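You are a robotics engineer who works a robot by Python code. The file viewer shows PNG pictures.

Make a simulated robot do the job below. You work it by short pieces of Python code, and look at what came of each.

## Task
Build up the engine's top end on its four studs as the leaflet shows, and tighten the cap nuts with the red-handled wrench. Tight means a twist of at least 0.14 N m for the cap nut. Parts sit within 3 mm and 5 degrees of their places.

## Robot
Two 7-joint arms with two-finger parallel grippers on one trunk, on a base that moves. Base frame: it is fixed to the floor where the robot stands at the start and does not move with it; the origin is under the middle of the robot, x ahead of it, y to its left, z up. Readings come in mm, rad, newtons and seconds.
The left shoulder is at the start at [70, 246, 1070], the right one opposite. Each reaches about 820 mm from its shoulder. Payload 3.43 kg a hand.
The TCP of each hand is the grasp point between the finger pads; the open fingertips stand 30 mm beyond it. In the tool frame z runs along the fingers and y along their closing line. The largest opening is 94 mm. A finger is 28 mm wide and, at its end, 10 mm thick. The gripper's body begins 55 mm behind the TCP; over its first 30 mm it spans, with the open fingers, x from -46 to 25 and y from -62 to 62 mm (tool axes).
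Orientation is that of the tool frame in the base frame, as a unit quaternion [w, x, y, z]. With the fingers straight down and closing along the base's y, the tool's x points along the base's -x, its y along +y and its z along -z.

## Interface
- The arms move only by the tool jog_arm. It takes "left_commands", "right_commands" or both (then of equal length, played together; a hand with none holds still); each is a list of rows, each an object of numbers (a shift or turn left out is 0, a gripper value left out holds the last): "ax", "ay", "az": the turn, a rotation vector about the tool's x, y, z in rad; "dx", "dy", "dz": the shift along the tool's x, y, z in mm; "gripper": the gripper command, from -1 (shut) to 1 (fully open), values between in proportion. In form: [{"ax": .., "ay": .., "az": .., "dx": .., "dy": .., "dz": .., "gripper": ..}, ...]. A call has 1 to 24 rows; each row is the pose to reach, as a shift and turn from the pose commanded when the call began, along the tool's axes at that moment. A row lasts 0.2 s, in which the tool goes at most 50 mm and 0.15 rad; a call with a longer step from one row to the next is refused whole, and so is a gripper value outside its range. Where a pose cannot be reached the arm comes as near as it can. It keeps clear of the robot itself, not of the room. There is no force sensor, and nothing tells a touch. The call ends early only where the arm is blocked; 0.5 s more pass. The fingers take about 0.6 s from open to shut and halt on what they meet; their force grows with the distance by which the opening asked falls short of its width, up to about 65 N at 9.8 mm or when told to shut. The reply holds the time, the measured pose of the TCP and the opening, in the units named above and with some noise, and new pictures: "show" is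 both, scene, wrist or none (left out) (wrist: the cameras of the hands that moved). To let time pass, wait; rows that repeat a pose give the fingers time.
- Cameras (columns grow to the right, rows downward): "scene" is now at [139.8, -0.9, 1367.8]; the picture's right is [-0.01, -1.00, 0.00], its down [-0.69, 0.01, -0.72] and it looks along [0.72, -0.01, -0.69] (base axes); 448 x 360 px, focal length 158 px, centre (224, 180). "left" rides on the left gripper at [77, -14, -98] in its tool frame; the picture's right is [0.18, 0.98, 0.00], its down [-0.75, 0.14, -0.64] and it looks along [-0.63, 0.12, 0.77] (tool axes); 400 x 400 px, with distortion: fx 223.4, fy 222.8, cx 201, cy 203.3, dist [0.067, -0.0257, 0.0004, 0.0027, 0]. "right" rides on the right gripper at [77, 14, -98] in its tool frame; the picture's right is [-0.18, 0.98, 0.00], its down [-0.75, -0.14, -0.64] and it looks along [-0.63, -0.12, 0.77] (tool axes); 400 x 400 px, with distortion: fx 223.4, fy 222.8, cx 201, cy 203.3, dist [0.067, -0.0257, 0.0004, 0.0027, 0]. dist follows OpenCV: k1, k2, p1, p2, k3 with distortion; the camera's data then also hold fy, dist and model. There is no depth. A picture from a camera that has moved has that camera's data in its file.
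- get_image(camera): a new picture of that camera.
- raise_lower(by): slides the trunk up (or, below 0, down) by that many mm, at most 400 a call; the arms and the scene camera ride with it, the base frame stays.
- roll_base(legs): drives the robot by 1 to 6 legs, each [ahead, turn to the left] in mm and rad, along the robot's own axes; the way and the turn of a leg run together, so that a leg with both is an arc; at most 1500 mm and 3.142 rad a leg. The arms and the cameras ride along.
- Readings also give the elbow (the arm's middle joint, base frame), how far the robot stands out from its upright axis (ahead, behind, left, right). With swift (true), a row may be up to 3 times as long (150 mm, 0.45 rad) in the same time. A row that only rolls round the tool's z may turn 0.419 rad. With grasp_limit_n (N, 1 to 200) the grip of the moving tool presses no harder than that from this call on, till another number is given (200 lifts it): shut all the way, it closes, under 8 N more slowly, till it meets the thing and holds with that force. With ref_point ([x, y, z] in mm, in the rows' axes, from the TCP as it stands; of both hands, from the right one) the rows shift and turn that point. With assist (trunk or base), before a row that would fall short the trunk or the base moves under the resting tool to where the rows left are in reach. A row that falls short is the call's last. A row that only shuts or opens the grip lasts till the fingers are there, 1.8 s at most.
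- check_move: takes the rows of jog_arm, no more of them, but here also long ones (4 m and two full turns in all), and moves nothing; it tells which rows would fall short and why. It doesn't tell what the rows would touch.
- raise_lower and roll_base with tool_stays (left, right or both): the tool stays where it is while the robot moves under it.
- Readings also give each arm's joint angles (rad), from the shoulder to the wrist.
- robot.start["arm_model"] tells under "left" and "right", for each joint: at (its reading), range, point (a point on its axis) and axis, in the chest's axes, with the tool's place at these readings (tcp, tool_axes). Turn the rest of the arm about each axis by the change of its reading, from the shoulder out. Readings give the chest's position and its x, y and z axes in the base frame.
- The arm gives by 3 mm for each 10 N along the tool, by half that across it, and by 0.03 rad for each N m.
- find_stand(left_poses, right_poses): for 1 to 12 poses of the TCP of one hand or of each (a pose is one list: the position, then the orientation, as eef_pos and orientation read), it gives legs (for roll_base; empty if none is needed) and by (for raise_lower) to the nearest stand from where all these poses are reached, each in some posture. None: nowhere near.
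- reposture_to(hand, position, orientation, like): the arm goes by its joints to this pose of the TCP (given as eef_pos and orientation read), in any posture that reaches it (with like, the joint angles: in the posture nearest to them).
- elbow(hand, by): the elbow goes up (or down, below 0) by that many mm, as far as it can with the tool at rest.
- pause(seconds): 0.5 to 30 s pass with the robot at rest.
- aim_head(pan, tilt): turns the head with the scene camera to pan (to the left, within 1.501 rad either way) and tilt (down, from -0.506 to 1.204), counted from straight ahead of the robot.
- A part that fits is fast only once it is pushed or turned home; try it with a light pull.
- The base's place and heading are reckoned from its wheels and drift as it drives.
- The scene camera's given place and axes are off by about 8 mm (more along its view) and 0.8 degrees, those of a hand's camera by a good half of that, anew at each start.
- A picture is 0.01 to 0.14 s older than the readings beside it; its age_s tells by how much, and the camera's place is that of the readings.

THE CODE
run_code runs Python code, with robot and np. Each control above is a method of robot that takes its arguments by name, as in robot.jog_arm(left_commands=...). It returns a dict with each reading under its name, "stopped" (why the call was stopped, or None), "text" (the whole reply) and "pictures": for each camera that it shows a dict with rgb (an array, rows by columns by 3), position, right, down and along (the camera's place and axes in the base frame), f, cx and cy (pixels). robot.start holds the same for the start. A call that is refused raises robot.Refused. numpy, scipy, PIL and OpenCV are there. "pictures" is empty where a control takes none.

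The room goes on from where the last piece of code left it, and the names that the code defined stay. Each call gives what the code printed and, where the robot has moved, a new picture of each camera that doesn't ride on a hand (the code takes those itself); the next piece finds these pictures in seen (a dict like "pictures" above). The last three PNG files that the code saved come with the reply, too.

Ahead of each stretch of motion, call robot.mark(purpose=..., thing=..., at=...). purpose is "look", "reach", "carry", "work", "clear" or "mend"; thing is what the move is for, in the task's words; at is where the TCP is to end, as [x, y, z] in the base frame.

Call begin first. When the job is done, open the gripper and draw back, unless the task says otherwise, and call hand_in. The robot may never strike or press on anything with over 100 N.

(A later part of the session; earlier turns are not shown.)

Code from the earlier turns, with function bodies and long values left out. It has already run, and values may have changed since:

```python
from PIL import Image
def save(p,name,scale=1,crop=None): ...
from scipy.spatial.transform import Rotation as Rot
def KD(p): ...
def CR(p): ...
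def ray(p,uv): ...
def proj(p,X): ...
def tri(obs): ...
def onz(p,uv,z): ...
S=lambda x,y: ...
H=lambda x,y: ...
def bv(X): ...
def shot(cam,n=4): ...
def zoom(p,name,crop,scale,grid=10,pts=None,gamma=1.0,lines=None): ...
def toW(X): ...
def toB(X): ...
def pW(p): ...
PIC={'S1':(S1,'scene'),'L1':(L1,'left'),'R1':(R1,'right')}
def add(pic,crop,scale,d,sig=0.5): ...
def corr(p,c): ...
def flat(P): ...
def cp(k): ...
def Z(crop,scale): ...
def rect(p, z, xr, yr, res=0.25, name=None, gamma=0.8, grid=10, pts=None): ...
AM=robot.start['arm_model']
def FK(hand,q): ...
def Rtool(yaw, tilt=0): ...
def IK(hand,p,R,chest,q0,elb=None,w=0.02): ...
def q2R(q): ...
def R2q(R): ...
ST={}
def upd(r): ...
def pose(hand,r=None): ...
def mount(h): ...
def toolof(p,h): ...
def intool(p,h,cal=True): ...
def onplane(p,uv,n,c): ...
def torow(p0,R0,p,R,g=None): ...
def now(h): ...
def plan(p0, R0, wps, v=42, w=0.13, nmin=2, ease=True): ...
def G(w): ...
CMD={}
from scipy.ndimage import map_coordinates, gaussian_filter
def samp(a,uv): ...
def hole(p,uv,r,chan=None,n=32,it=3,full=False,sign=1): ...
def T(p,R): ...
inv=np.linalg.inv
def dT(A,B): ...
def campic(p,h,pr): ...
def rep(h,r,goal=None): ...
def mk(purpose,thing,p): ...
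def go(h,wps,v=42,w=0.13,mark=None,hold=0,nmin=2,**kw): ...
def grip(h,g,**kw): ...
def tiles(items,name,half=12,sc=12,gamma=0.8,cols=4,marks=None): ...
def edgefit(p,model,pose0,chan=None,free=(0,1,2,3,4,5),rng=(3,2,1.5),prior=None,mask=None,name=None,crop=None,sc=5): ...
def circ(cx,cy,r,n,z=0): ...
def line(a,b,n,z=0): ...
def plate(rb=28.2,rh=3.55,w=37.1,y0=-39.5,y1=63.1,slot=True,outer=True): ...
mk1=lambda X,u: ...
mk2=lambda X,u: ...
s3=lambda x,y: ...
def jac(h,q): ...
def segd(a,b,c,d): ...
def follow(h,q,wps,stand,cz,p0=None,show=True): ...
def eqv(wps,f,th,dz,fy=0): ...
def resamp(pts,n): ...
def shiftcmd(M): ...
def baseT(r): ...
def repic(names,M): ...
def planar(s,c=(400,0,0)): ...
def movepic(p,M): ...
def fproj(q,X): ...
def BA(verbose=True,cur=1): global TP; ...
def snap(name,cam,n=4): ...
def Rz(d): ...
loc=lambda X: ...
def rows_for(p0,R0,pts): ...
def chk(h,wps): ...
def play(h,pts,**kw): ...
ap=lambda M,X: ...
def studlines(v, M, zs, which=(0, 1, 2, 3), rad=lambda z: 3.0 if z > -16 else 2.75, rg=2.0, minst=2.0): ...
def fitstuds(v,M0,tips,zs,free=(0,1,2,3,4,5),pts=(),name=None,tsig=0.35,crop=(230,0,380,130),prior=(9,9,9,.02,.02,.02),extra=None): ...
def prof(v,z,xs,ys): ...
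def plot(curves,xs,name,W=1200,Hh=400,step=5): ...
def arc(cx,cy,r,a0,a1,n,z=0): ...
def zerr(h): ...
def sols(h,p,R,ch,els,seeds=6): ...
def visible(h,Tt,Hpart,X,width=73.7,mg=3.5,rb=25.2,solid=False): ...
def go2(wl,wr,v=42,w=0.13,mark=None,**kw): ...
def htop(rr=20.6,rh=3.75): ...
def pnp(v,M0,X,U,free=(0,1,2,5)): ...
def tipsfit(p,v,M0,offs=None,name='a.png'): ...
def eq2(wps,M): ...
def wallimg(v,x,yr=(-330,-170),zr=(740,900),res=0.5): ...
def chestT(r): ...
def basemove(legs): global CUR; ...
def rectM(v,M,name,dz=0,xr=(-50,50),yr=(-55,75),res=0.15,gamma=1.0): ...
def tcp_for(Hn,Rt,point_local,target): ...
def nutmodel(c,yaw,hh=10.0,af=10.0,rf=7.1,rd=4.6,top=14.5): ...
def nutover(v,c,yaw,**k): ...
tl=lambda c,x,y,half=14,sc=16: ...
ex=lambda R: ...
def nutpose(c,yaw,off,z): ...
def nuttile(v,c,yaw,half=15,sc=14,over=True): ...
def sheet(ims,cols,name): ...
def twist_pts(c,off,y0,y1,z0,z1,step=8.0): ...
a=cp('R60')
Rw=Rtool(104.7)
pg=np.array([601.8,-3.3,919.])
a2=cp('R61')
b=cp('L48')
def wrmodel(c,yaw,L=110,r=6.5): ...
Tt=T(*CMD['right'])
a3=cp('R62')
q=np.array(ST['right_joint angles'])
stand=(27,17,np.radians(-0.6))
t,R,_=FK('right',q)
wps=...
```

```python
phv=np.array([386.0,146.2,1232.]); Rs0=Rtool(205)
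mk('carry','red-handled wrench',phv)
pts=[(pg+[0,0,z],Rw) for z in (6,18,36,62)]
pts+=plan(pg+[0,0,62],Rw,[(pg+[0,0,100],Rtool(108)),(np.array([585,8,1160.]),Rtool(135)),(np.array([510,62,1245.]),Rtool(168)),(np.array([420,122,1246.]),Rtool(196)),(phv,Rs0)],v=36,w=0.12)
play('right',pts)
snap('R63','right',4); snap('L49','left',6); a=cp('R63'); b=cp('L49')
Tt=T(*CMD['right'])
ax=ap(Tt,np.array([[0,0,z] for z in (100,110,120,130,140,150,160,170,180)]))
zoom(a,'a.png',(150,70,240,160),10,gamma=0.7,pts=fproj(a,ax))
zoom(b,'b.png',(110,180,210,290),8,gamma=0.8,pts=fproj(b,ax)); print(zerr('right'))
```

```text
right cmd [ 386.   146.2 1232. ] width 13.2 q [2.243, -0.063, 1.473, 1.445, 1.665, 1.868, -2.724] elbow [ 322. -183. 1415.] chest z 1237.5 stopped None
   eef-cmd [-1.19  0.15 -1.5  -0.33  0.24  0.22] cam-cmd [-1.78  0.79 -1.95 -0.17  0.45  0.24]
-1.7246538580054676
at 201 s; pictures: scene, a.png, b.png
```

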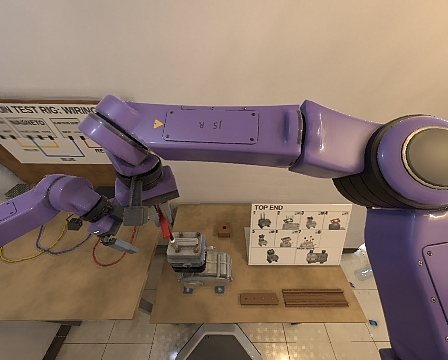

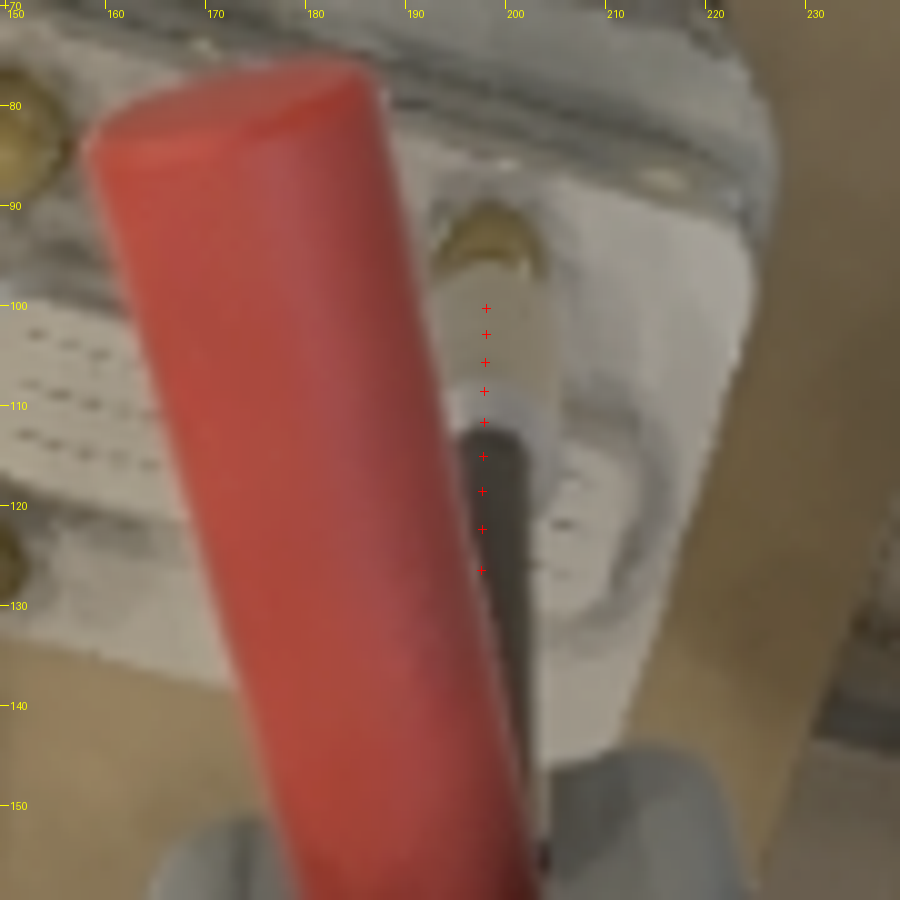

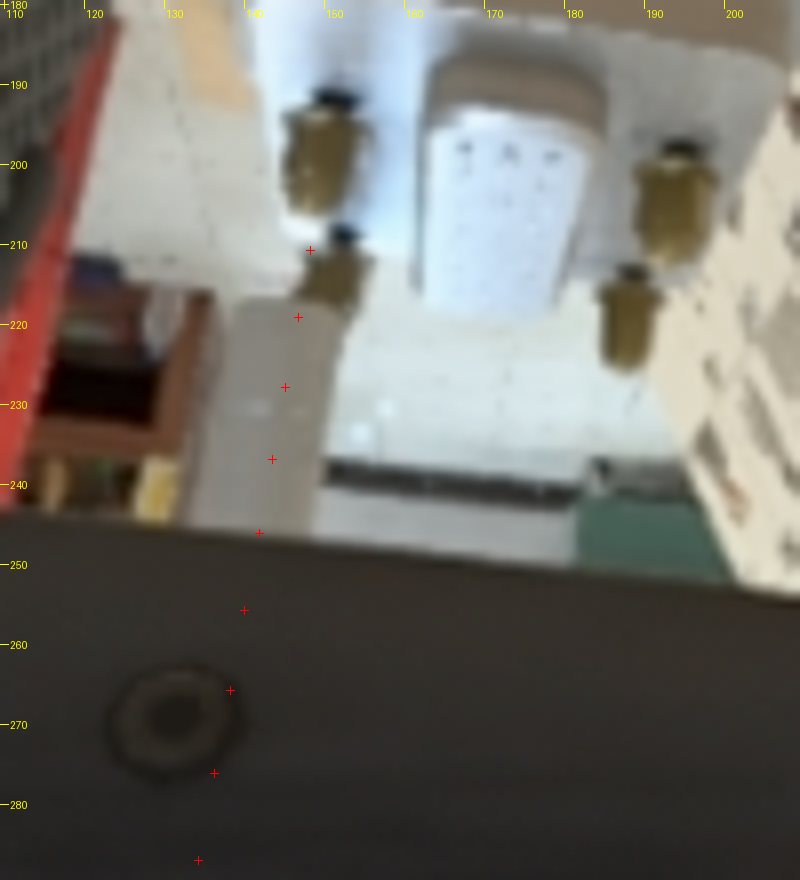

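```python
def rowedges(v,row,c0,c1,chan=(.33,.33,.33)):
    xs=np.arange(c0,c1,0.1); a_=v['rgb'].astype(float)@np.array(chan)
    pr=np.mean([samp(a_,np.c_[xs,np.full(len(xs),row+d)]) for d in(-.7,0,.7)],0); g=gaussian_filter(np.gradient(pr),3)*10
    k=np.abs(g).argmax(); return xs[k]
for row,l,r in [(221,137.5,152),(225,136.5,151.3),(233,134.7,150),(243,132.7,148.3)]:
    e=[rowedges(b,row,l-2,l+2),rowedges(b,row,r-2,r+2)]; P=[onplane(b,(x,row),[0,1,0],145.5) for x in e]; print(row,np.round(e,1),((P[0]+P[1])/2).round(2),np.linalg.norm(P[0]-P[1]).round(1))
for row in (197,199,201):
    e=[rowedges(b,row,143,147.5),rowedges(b,row,151.5,156)]; P=[onplane(b,(x,row),[0,1,0],145.5) for x in e]; print('nut',row,np.round(e,1),((P[0]+P[1])/2).round(2),np.linalg.norm(P[0]-P[1]).round(1))
def cyl(c,r,z0,z1):
    t=np.linspace(0,2*np.pi,40); return [np.c_[c[0]+r*np.cos(t),c[1]+r*np.sin(t),np.full(40,z)] for z in (z0,z1)]
zoom(b,'b.png',(125,185,175,250),14,gamma=0.8,lines=[fproj(b,x) for x in cyl((383.7,145.5),8,1061.5,1100)])
zoom(a,'a.png',(180,82,215,125),20,gamma=0.7,lines=[fproj(a,x) for x in cyl((386,146.2),8,1062.5,1102)+cyl((386,146.2),6.8,1034,1035.5)])
```

```text
221 [137.4 153.1] [ 384.67  145.5  1064.08] 16.8
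225 [137.5 151.7] [ 384.75  145.5  1068.68] 15.1
233 [135.2 150.5] [ 384.47  145.5  1077.73] 16.0
243 [130.7 149. ] [ 383.33  145.5  1088.76] 18.7
nut 197 [145.4 154.3] [ 384.88  145.5  1034.86] 10.0
nut 199 [144.8 154.1] [ 384.84  145.5  1037.4 ] 10.4
nut 201 [144.7 153.9] [ 385.07  145.5  1039.88] 10.2
at 201 s; pictures: b.png, a.png
```

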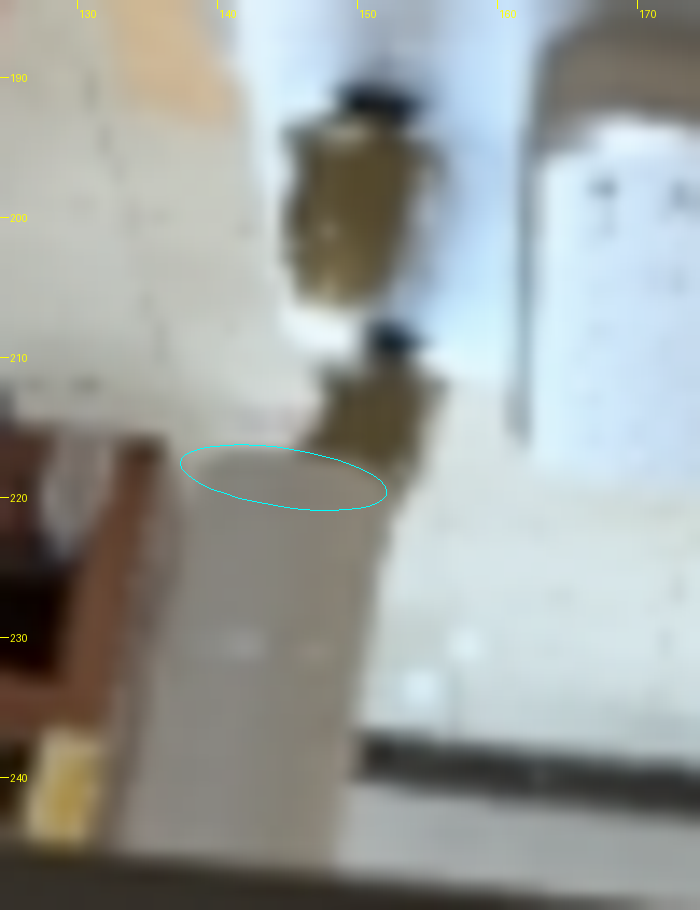

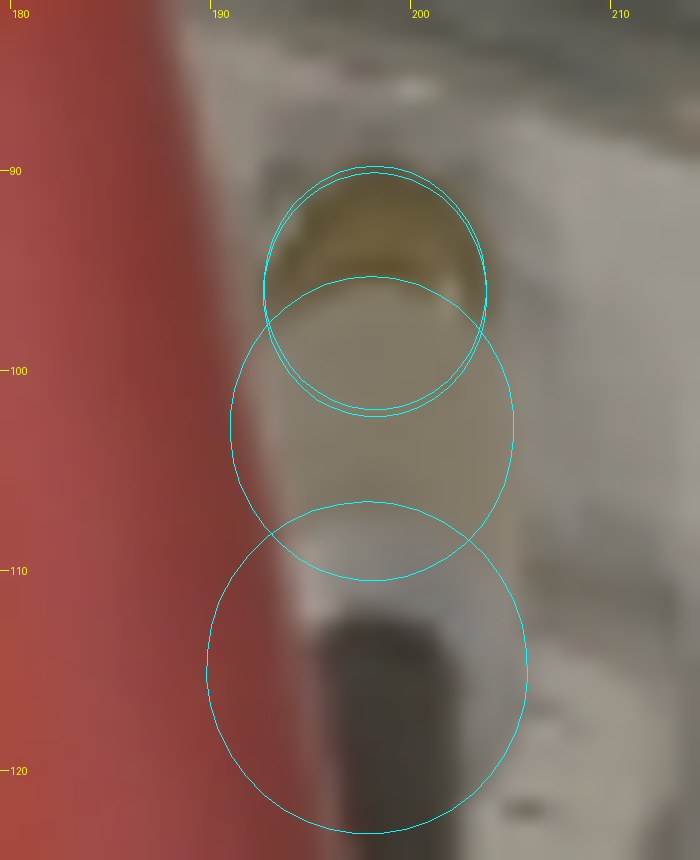

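```python
cs=np.array([386.3,146.2])
go('right',[(np.r_[cs,1219.],Rtool(215)),(np.r_[cs,1210.],Rtool(215))],v=4.5,w=0.08,mark=('work','cap nut'))
snap('R64','right',4); snap('L50','left',6); a=cp('R64'); b=cp('L50')
zoom(b,'b.png',(130,180,170,230),18,gamma=0.8,lines=[fproj(b,x) for x in cyl((384.9,145.5),7.8,1039.7,1100)])
zoom(a,'a.png',(180,82,215,125),20,gamma=0.7); print(zerr('right'))
```

```text
right cmd [ 386.3  146.2 1210. ] width 13.2 q [2.204, -0.059, 1.464, 1.482, 1.644, 1.826, -2.855] elbow [ 329. -185. 1409.] chest z 1237.6 stopped None
   eef-cmd [-2.55 -0.14  0.9  -0.35  0.22  0.07] cam-cmd [-1.74  0.23  0.53 -0.2   0.37  0.21]
0.7158231082323709
at 203 s; pictures: scene, b.png, a.png
```

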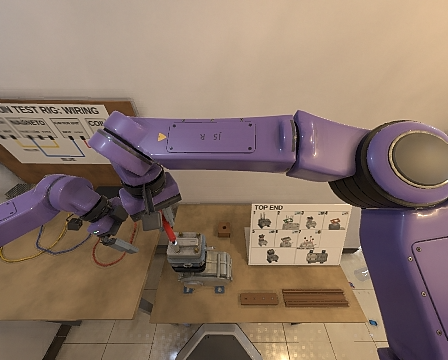

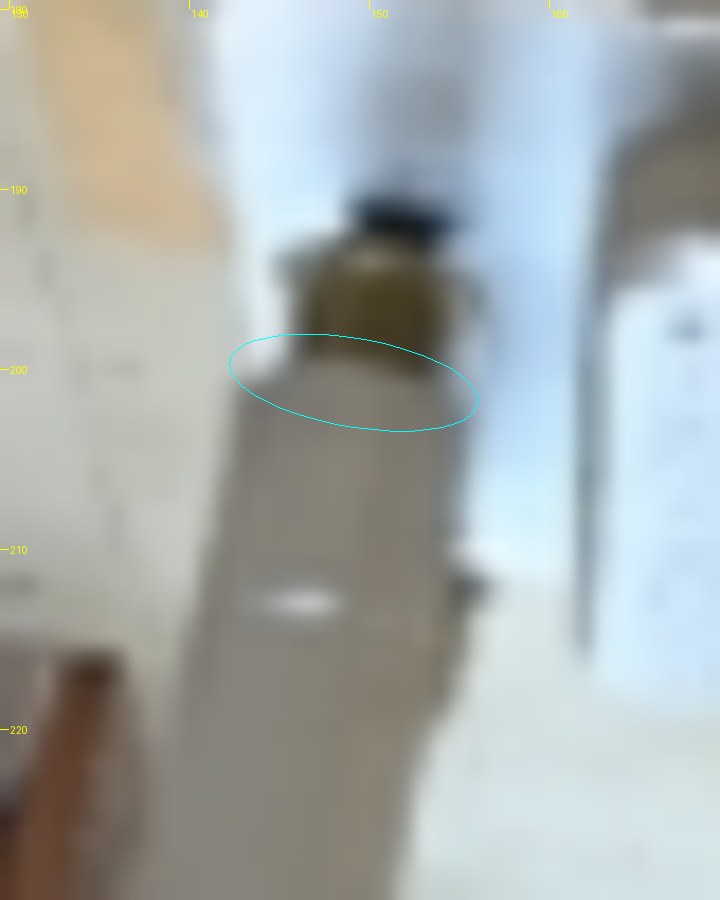

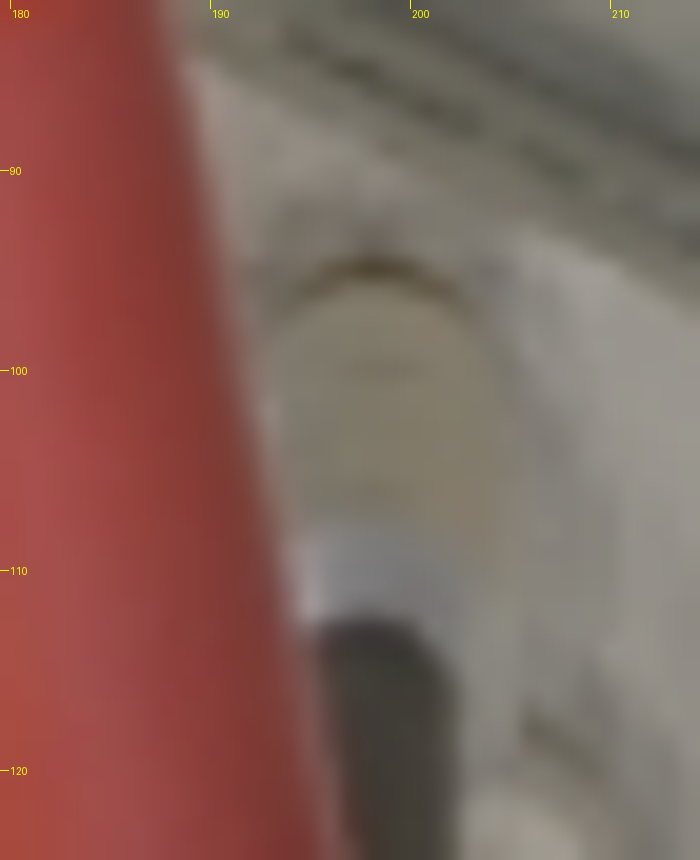

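```python
mk('work','cap nut',np.r_[cs,1208.])
play('right',[(np.r_[cs,1213.],Rtool(213)),(np.r_[cs,1213.3],Rtool(205)),(np.r_[cs,1213.3],Rtool(197)),(np.r_[cs,1213.],Rtool(189)),(np.r_[cs,1212.],Rtool(185)),(np.r_[cs,1210.],Rtool(185)),(np.r_[cs,1208.5],Rtool(185))])
snap('R65','right',4); snap('L51','left',6); a=cp('R65'); b=cp('L51')
zoom(b,'b.png',(130,180,170,230),18,gamma=0.8,lines=[fproj(b,x) for x in cyl((384.9,145.5),7.8,1038.2,1100)])
zoom(a,'a.png',(180,82,215,125),20,gamma=0.7); print(zerr('right'))
```

```text
right cmd [ 386.3  146.2 1208.5] width 13.2 q [2.22, -0.063, 1.445, 1.482, 1.677, 1.803, -2.332] elbow [ 328. -184. 1409.] chest z 1236.7 stopped None
   eef-cmd [-1.19 -0.19 -1.1  -0.32  0.52  0.26] cam-cmd [-1.2  -0.09 -1.43 -0.32  0.57  0.23]
-1.263801571186832
at 205 s; pictures: scene, b.png, a.png
```

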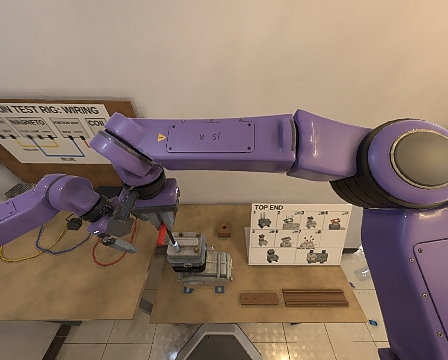

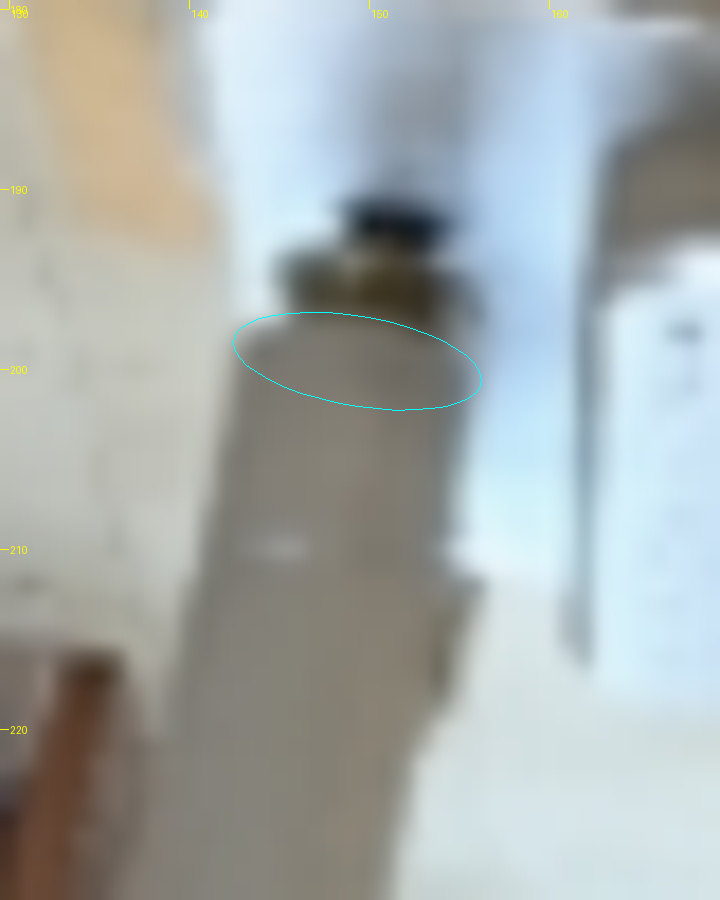

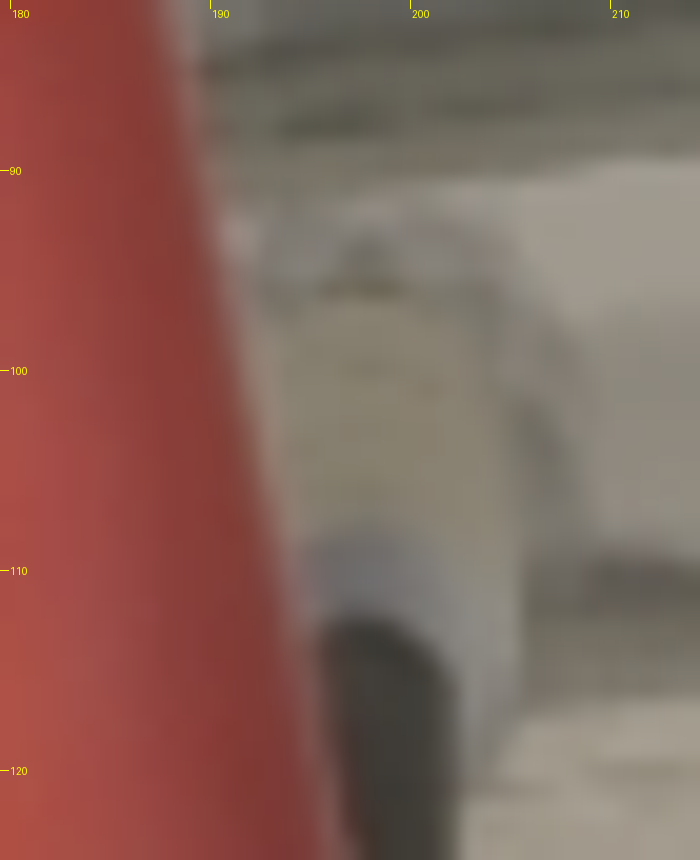

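```python
def rollpts(p,y0,y1,step=22.5):
    d=abs(y1-y0)
    if d<=12: return [(np.array(p,float),Rtool(y1))]
    n=int(np.ceil(d/step+1)); wt=np.ones(n); wt[0]=wt[-1]=0.5; s=np.cumsum(wt)/wt.sum()
    return [(np.array(p,float),Rtool(y0+(y1-y0)*t)) for t in s]
def yawlag(h='right'):
    Rc=CMD[h][1]; return [round(float(np.degrees(Rot.from_matrix(X[1]@Rc.T).as_rotvec()[2])),2) for X in (pose(h),now(h))]
mk('work','cap nut',np.r_[cs,1205.])
play('right',[(np.r_[cs,1205.],Rtool(185))]+rollpts(np.r_[cs,1205.],185,65))
snap('R66','right',4); snap('L52','left',6); a=cp('R66'); b=cp('L52')
tiles([(cp('L51'),(150,197)),(b,(150,197)),(cp('R65'),(197,106)),(a,(197,106))],'a.png',half=15,sc=15,cols=2,gamma=0.8); print(zerr('right'),yawlag())
```

```text
right cmd [ 386.3  146.2 1205. ] width 13.2 q [2.262, -0.066, 1.396, 1.494, 1.752, 1.742, -0.236] elbow [ 322. -181. 1417.] chest z 1237.3 stopped None
   eef-cmd [-0.67 -0.98 -2.1  -0.22  0.26  0.46] cam-cmd [-1.18 -0.58 -0.86 -0.04  0.38  0.36]
-1.4787980177716236 [0.46, 0.36]
at 207 s; pictures: scene, a.png
```

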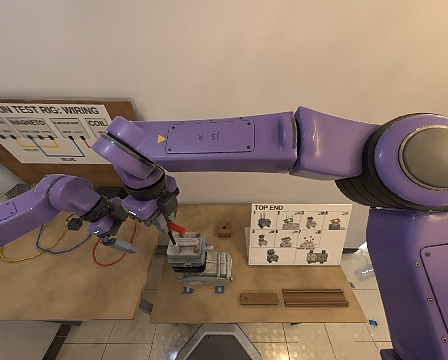

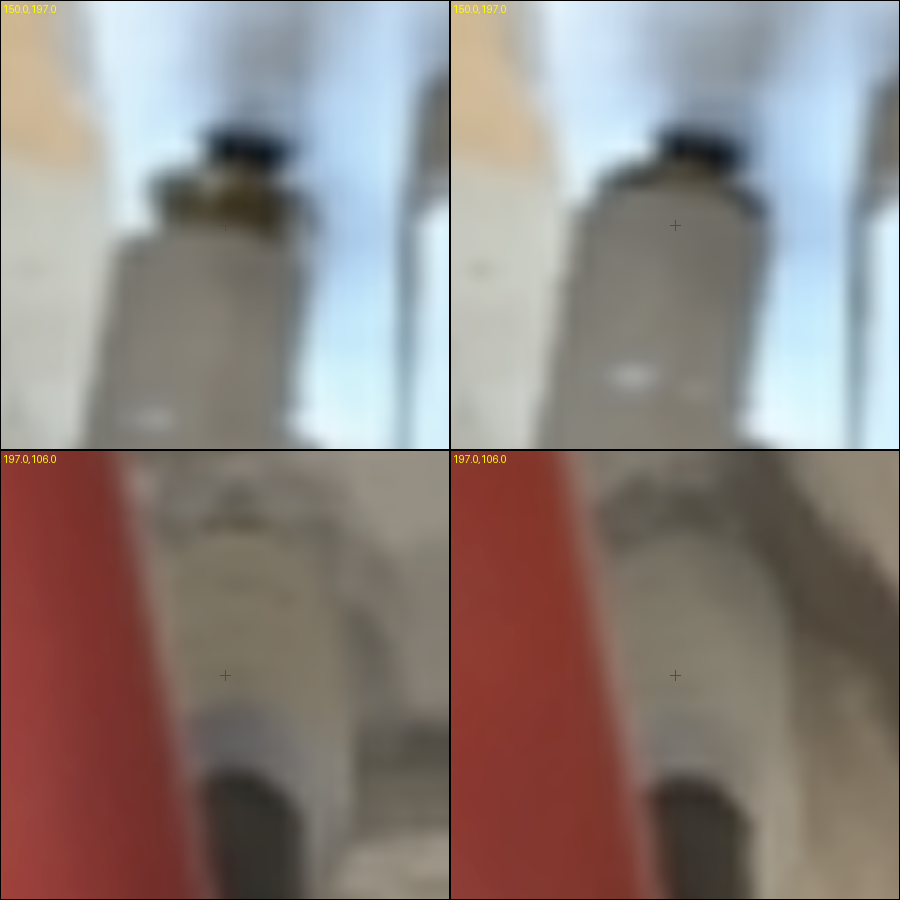

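```python
print(list(PIC.keys()))
best=[]
C=np.array([[510,-325,870.]])
for k in PIC:
    try:
        v=cp(k) if PIC[k][1]!='scene' else PIC[k][0]
        u=proj(v,C)[0]; d=(C[0]-v['position'])@v['along']
        if d>0 and 30<u[0]<370 and 30<u[1]<370: best.append((round(float(np.linalg.norm(C[0]-v['position']))),k,u.round()))
    except Exception as e: pass
print(sorted(best)[:12])
```

```text
['S1', 'L1', 'R1', 'R2', 'R3', 'R4', 'R5', 'R6', 'R7', 'L2', 'R8', 'L3', 'R9', 'L4', 'R10', 'L5', 'R11', 'L6', 'L7', 'R12', 'L8', 'R13', 'S2', 'R14', 'S3', 'R15', 'R16', 'R17', 'R18', 'L9', 'R19', 'L10', 'R20', 'L11', 'R21', 'L12', 'R22', 'R23', 'R24', 'L13', 'R25', 'R26', 'R27', 'R28', 'R29', 'R30', 'R31', 'R32', 'L14', 'R33', 'L15', 'L16', 'L17', 'L18', 'L19', 'L20', 'L21', 'L22', 'L23', 'L24', 'L25', 'R34', 'L26', 'L27', 'L28', 'R35', 'L29', 'R36', 'R37', 'R38', 'R39', 'L30', 'R40', 'L31', 'R41', 'L32', 'R42', 'L33', 'R43', 'L34', 'R44', 'L35', 'R45', 'L36', 'R46', 'R47', 'R48', 'L37', 'R49', 'L38', 'R50', 'L39', 'R51', 'L40', 'R52', 'L41', 'R53', 'R54', 'L42', 'R55', 'L43', 'R56', 'L44', 'R57', 'R58', 'L45', 'R59', 'L46', 'R60', 'L47', 'S4', 'R61', 'L48', 'R62', 'R63', 'L49', 'R64', 'L50', 'R65', 'L51', 'R66', 'L52']
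[(215, 'R28', array([ 51., 246.])), (279, 'R12', array([284., 199.])), (299, 'R2', array([231., 185.])), (340, 'R33', array([291., 253.])), (374, 'R34', array([352., 252.])), (417, 'R13', array([198., 149.])), (434, 'R61', array([129., 333.])), (434, 'R62', array([129., 333.])), (449, 'R60', array([136., 305.])), (485, 'R1', array([126., 160.])), (540, 'R42', array([ 54., 289.])), (540, 'R44', array([ 61., 285.]))]
at 207 s; pictures: none, as the robot has not moved
```

```python
for k,n in (('R2','a.png'),('R12','b.png'),('R1','c.png')):
    im=Image.fromarray(PIC[k][0]['rgb'].astype(np.uint8)); im.rotate(180).resize((1200,1200),Image.LANCZOS).save(n)
```

```text
at 207 s; pictures: a.png, b.png, c.png
```

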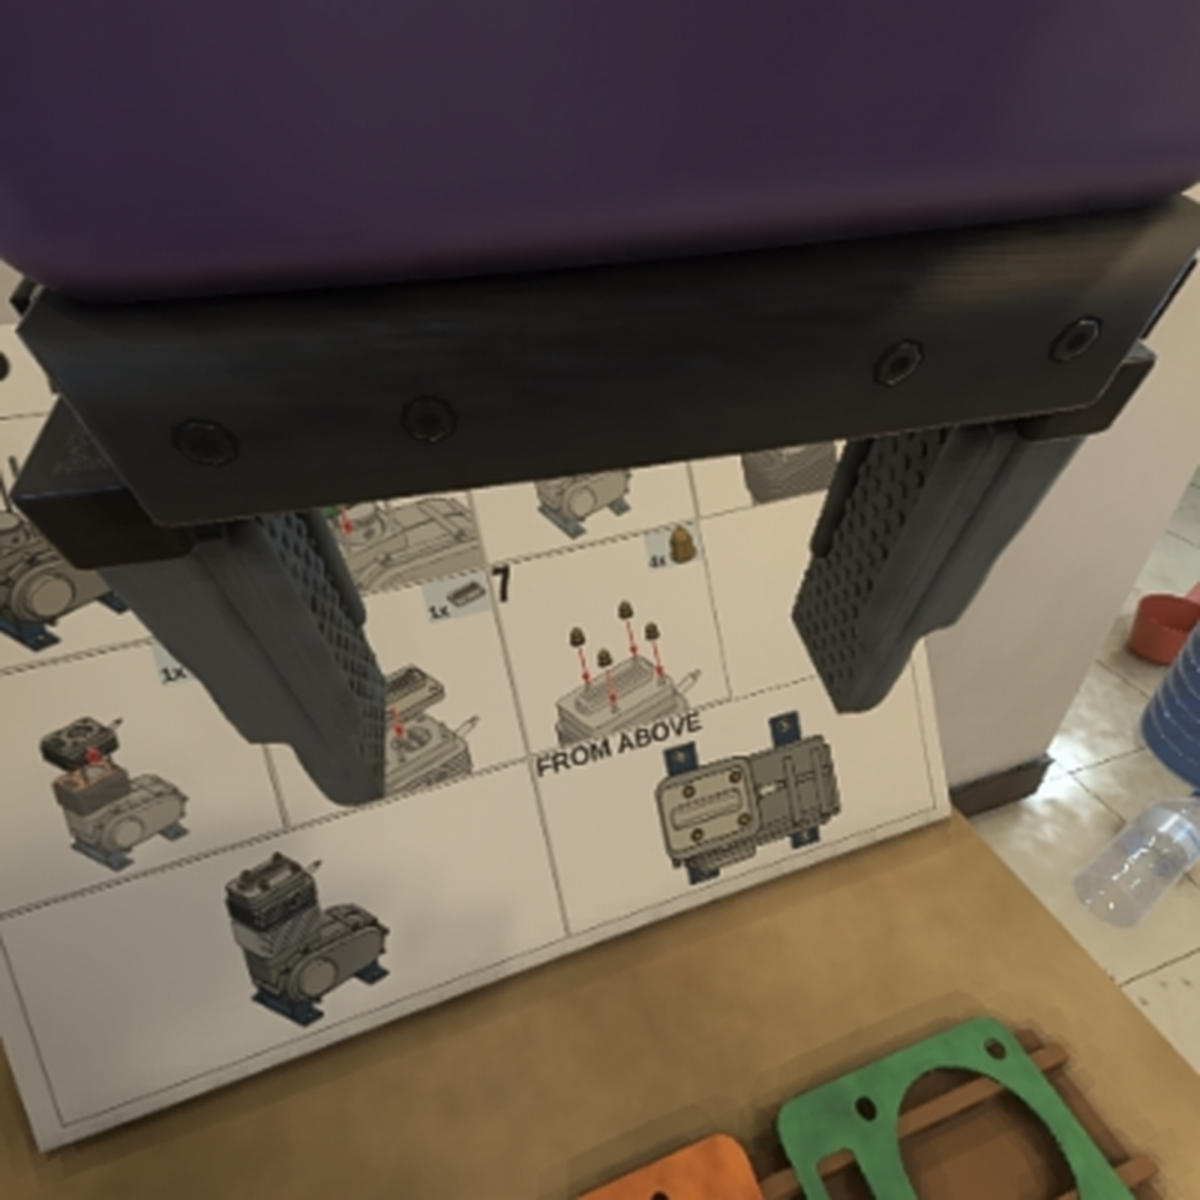

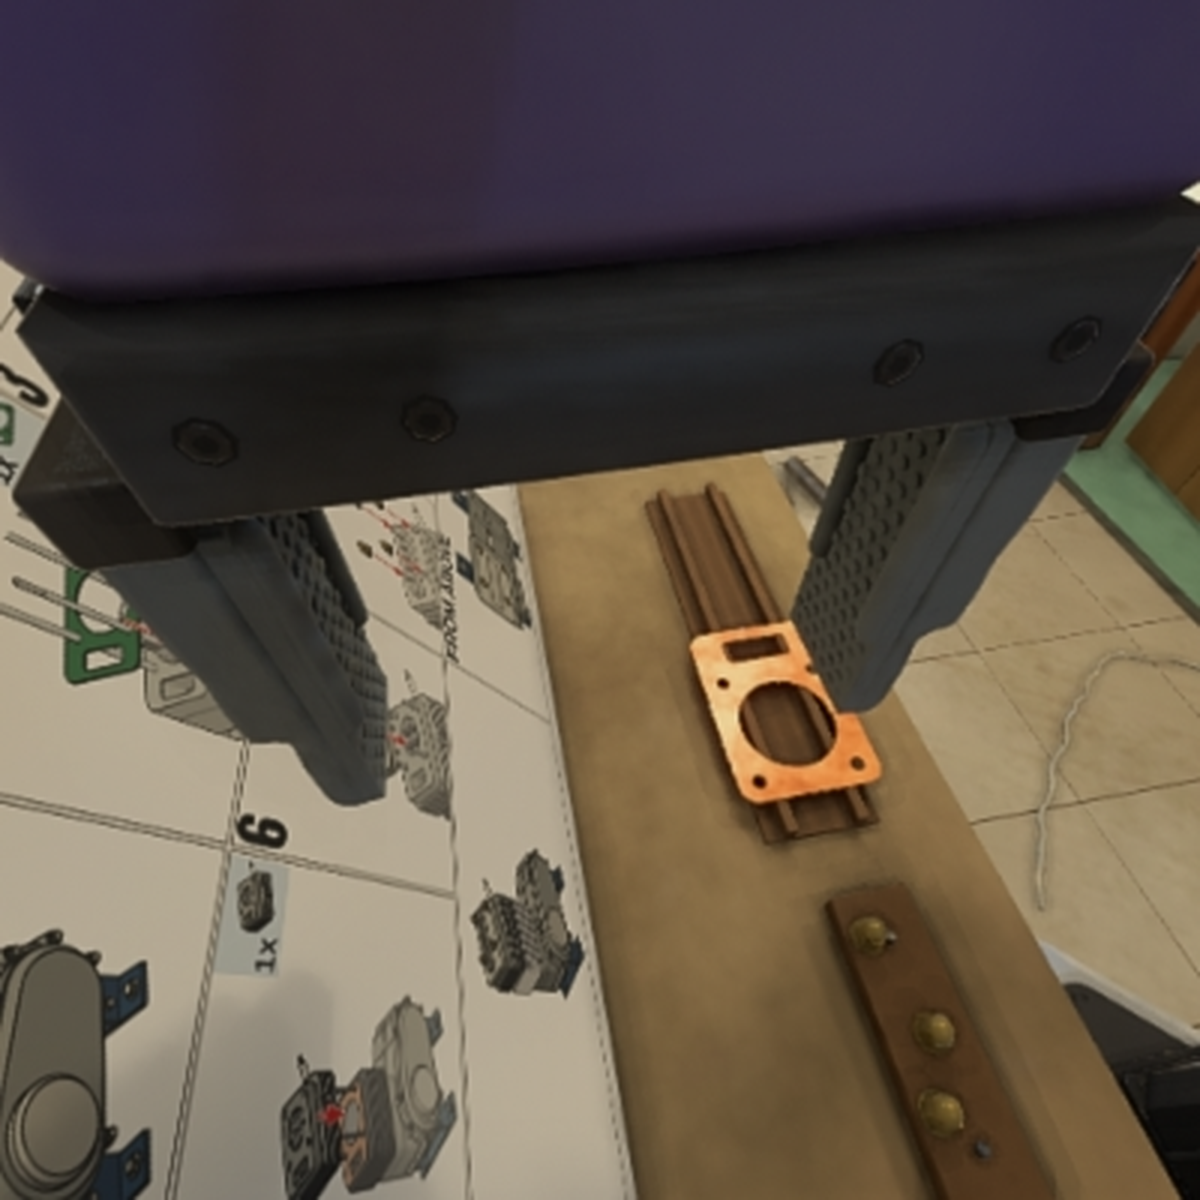

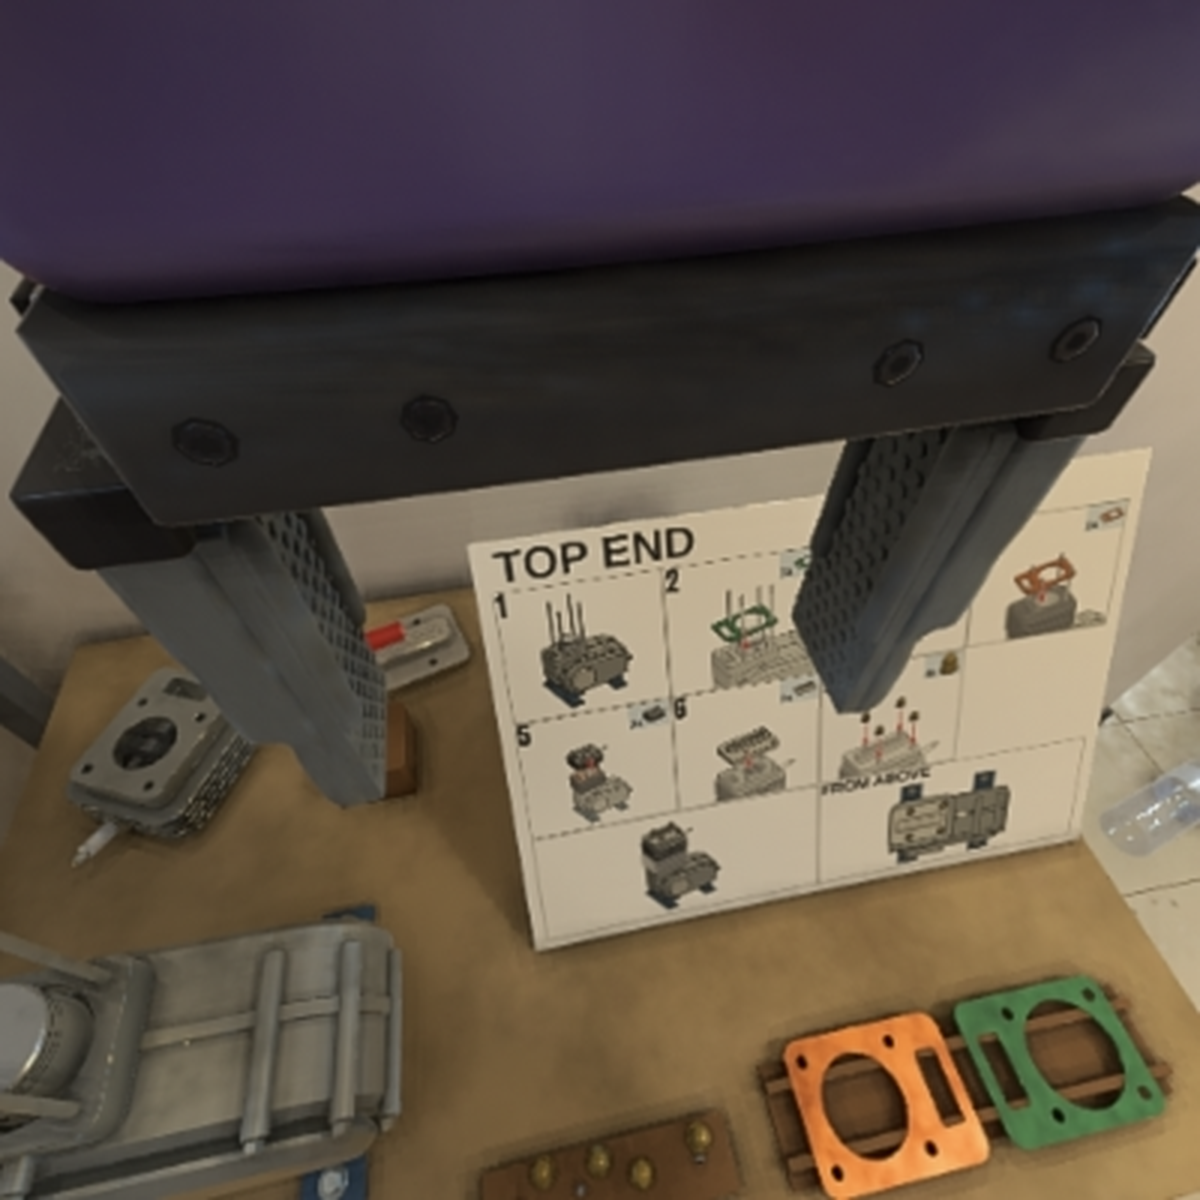

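```python
mk('work','cap nut',np.r_[cs,1205.])
play('right',rollpts(np.r_[cs,1205.],65,-95))
snap('R67','right',4); snap('L53','left',8); a=cp('R67'); b=cp('L53')
tiles([(cp('L51'),(150,195)),(cp('L52'),(150,195)),(b,(150,195)),(a,(197,106))],'a.png',half=12,sc=18,cols=2,gamma=0.8); print(zerr('right'),yawlag())
```

```text
right cmd [ 386.3  146.2 1205. ] width 13.2 q [2.44, -0.113, 1.237, 1.489, 2.03, 1.602, 2.494] elbow [ 288. -169. 1451.] chest z 1237.4 stopped None
   eef-cmd [-0.54  0.09 -0.7  -0.03  0.32  0.27] cam-cmd [-0.71 -1.58 -2.01 -0.24  0.56  0.35]
-1.3531882254524135 [0.27, 0.35]
at 210 s; pictures: scene, a.png
```

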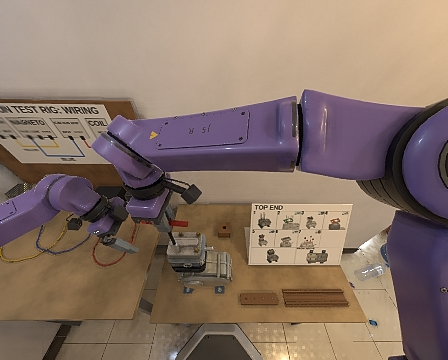

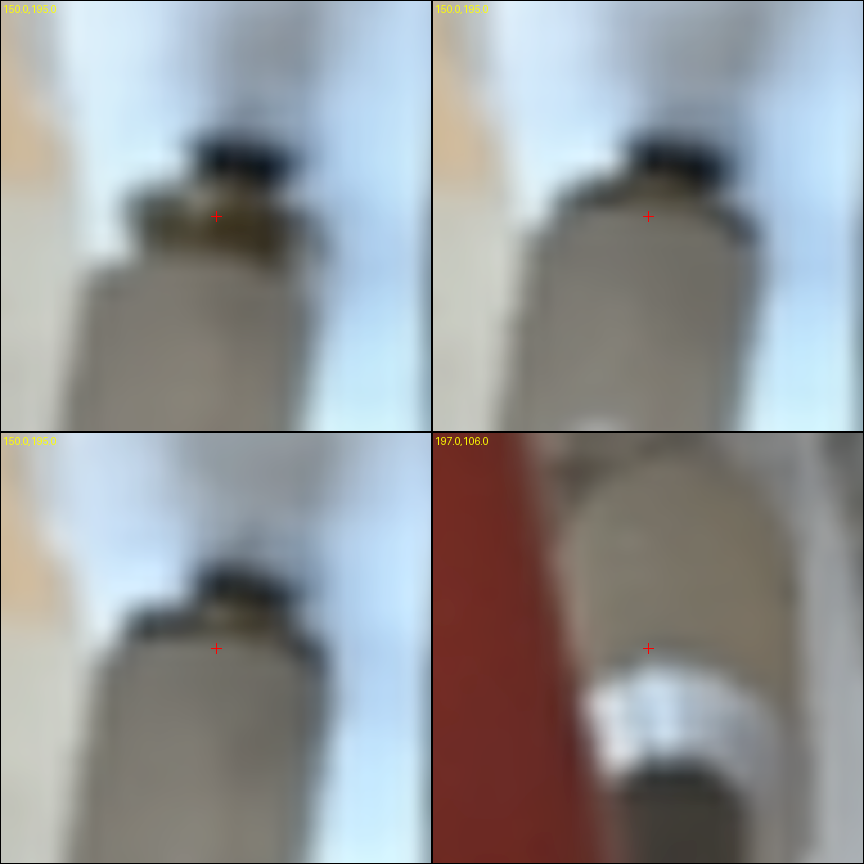

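```python
def coledge(v,col,r0,r1,sign=-1,w=.5):
    ys=np.arange(r0,r1,0.05); a_=v['rgb'].astype(float).mean(2)
    pr=np.mean([samp(a_,np.c_[np.full(len(ys),col+d),ys]) for d in(-w,0,w)],0); g=gaussian_filter(np.gradient(pr),6)*sign
    return round(float(ys[g.argmax()]),2)
YA,YB=208,-95
def ratchet(cs,zup,zdn,y0=YB,y1=YA):
    z0=CMD['right'][0][2]
    pts=[(np.r_[cs,z0+0.6*(zup-z0)],Rtool(y0)),(np.r_[cs,zup],Rtool(y0))]+rollpts(np.r_[cs,zup],y0,y1)
    pts+=[(np.r_[cs,zup-2.5],Rtool(y1)),(np.r_[cs,(zup-2.5+zdn)/2],Rtool(y1)),(np.r_[cs,zdn],Rtool(y1))]
    mk('work','cap nut',np.r_[cs,zdn]); play('right',pts); return zerr('right')
def stroke(cs,y0=YA,y1=YB):
    z=CMD['right'][0][2]; mk('work','cap nut',np.r_[cs,z]); play('right',rollpts(np.r_[cs,z],y0,y1)); print('  zerr',round(zerr('right'),2),'lag',yawlag(),'width',ST['right_width'])
e=ratchet(cs,1214.0,1204.3); print('seat zerr',e)
snap('L54','left',6); b=cp('L54')
tiles([(cp('L53'),(150,195)),(b,(150,195))],'a.png',half=12,sc=18,cols=2,gamma=0.8)
for k in ['L49','L50','L51','L52','L53','L54']: print(k,coledge(cp(k),146.5,190,195),coledge(cp(k),151,188,192))
```

```text
right cmd [ 386.3  146.2 1204.3] width 13.2 q [2.187, -0.061, 1.466, 1.489, 1.632, 1.819, -2.724] elbow [ 332. -183. 1400.] chest z 1237.2 stopped None
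   eef-cmd [-2.73  0.54 -0.1  -0.49  0.3   0.22] cam-cmd [-1.55 -0.26 -1.12 -0.37  0.44  0.16]
seat zerr -0.6103766821895533
L49 193.05 190.65
L50 193.0 190.6
L51 193.35 190.75
L52 192.95 190.7
L53 192.65 190.5
L54 192.6 190.5
at 214 s; pictures: scene, a.png
```

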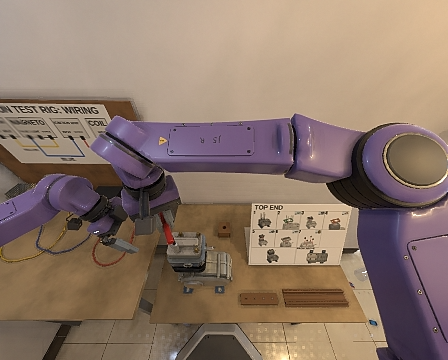

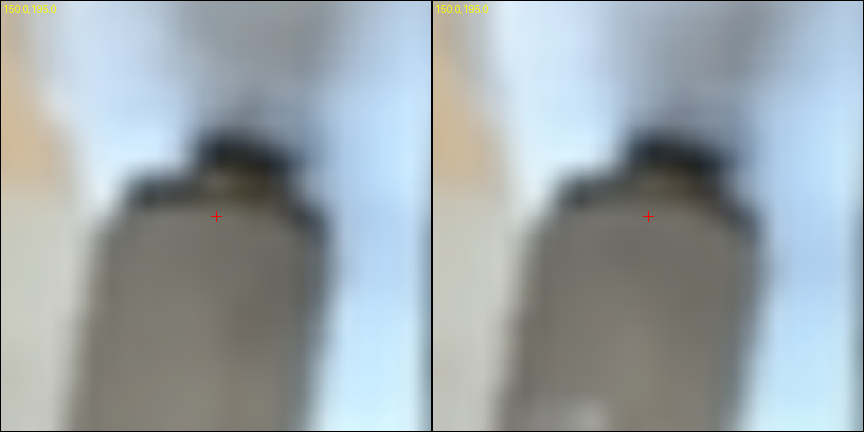

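```python
def wingrow(v,c,z,col,r=6.8):
    t=np.linspace(0,np.pi,200); u=fproj(v,np.c_[c[0]+r*np.cos(t),c[1]+r*np.sin(t),np.full(200,z)]); o=np.argsort(u[:,0]); return np.interp(col,u[o,0],u[o,1])
for z in (1026,1027,1028,1031,1032,1033): print(z,wingrow(b,(385,145.5),z,146.5).round(2),wingrow(b,(385,145.5),z,151,4.1).round(2))
stroke(cs)
snap('L55','left',6); b=cp('L55'); print(coledge(b,146.5,189,195),coledge(b,151,188,192))
tiles([(cp('L54'),(150,195)),(b,(150,195))],'a.png',half=12,sc=18,cols=2,gamma=0.8)
```

```text
1026 187.89 188.64
1027 188.62 189.44
1028 189.36 190.24
1031 191.61 192.67
1032 192.37 193.49
1033 193.15 194.31
right cmd [ 386.3  146.2 1204.3] width 13.2 q [2.419, -0.108, 1.255, 1.492, 2.0, 1.614, 2.508] elbow [ 290. -171. 1446.] chest z 1237.6 stopped None
   eef-cmd [-2.31  0.13 -0.1  -0.12  0.4   0.27] cam-cmd [-1.88 -0.08 -2.6  -0.19  0.44  0.24]
  zerr -1.35 lag [0.27, 0.24] width 13.2
191.65 190.35
at 218 s; pictures: scene, a.png
```

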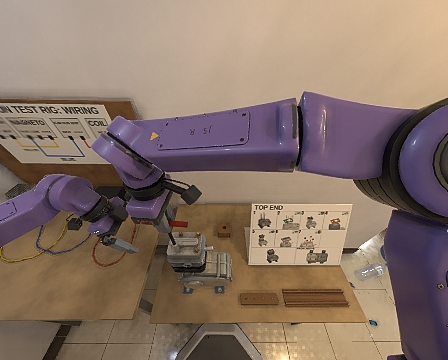

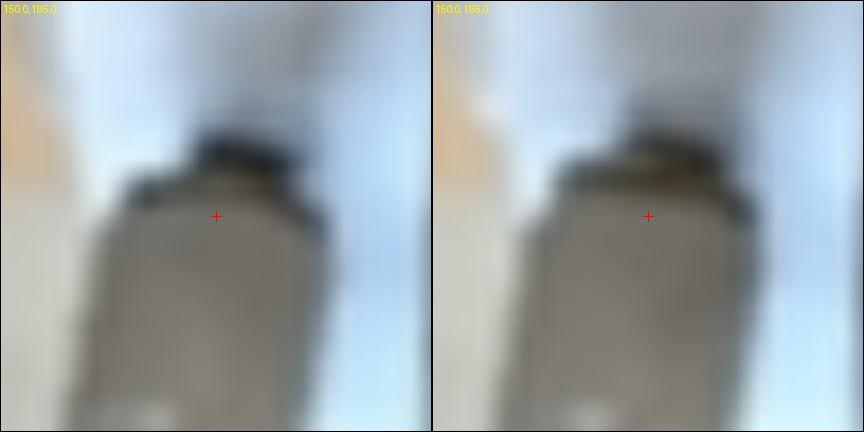

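```python
e=ratchet(cs,1213.0,1203.2); print('seat zerr',e)
assert e<1.5
stroke(cs)
snap('L56','left',8); b=cp('L56'); print(coledge(b,146.5,188,195),coledge(b,151,187,192))
tiles([(cp('L55'),(150,195)),(b,(150,195))],'a.png',half=12,sc=18,cols=2,gamma=0.8)
```

```text
right cmd [ 386.3  146.2 1203.2] width 13.2 q [2.194, -0.059, 1.456, 1.496, 1.649, 1.803, -2.714] elbow [ 332. -184. 1404.] chest z 1237.5 stopped None
   eef-cmd [-2.37  0.74 -0.9  -0.21  0.53 -0.13] cam-cmd [-2.   -0.51 -2.2  -0.27  0.53 -0.  ]
seat zerr -1.5482495848766575
right cmd [ 386.3  146.2 1203.2] width 13.2 q [2.391, -0.098, 1.279, 1.501, 1.958, 1.623, 2.524] elbow [ 296. -176. 1443.] chest z 1237.8 stopped None
   eef-cmd [-2.15  0.69 -0.9  -0.03  0.32  0.52] cam-cmd [-1.66 -0.02 -2.43 -0.06  0.44  0.51]
  zerr -1.67 lag [0.52, 0.51] width 13.2
191.25 190.5
at 226 s; pictures: scene, a.png
```

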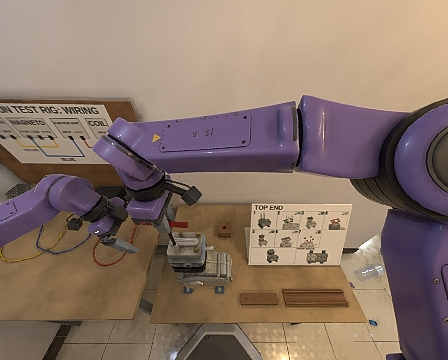

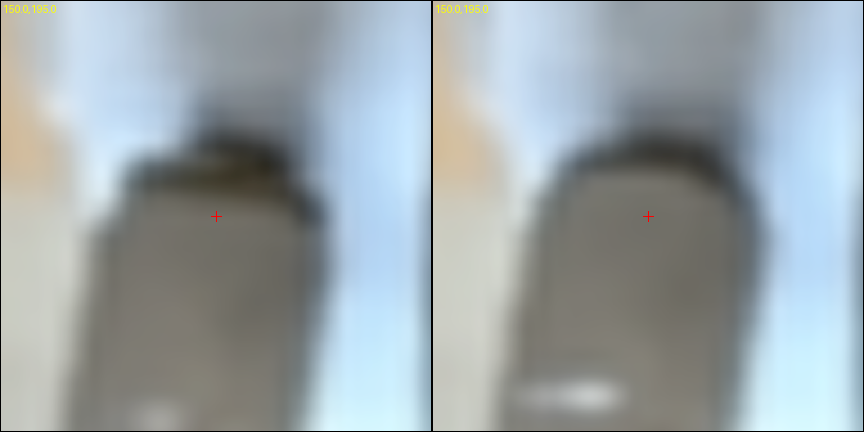

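```python
e=ratchet(cs,1212.3,1202.8); print('seat zerr',e)
assert e<1.5
stroke(cs)
snap('L57','left',8); b=cp('L57'); print(coledge(b,146.5,188,195),coledge(b,151,187,192))
tiles([(cp('L56'),(150,195)),(b,(150,195))],'a.png',half=12,sc=18,cols=2,gamma=0.8)
```

```text
right cmd [ 386.3  146.2 1202.8] width 13.2 q [2.178, -0.058, 1.47, 1.496, 1.621, 1.815, -2.714] elbow [ 334. -185. 1401.] chest z 1237.7 stopped None
   eef-cmd [-2.11  0.91 -0.4  -0.23  0.28  0.11] cam-cmd [-0.98  0.36 -0.7  -0.19  0.25  0.04]
seat zerr -0.5486405749547885
right cmd [ 386.3  146.2 1202.8] width 13.2 q [2.358, -0.086, 1.307, 1.499, 1.906, 1.649, 2.534] elbow [ 304. -180. 1433.] chest z 1237.5 stopped None
   eef-cmd [-2.22 -0.98 -1.   -0.04  0.48  0.43] cam-cmd [-2.1   0.17 -2.15 -0.07  0.43  0.41]
  zerr -1.58 lag [0.43, 0.41] width 13.2
190.6 190.35
at 234 s; pictures: scene, a.png
```

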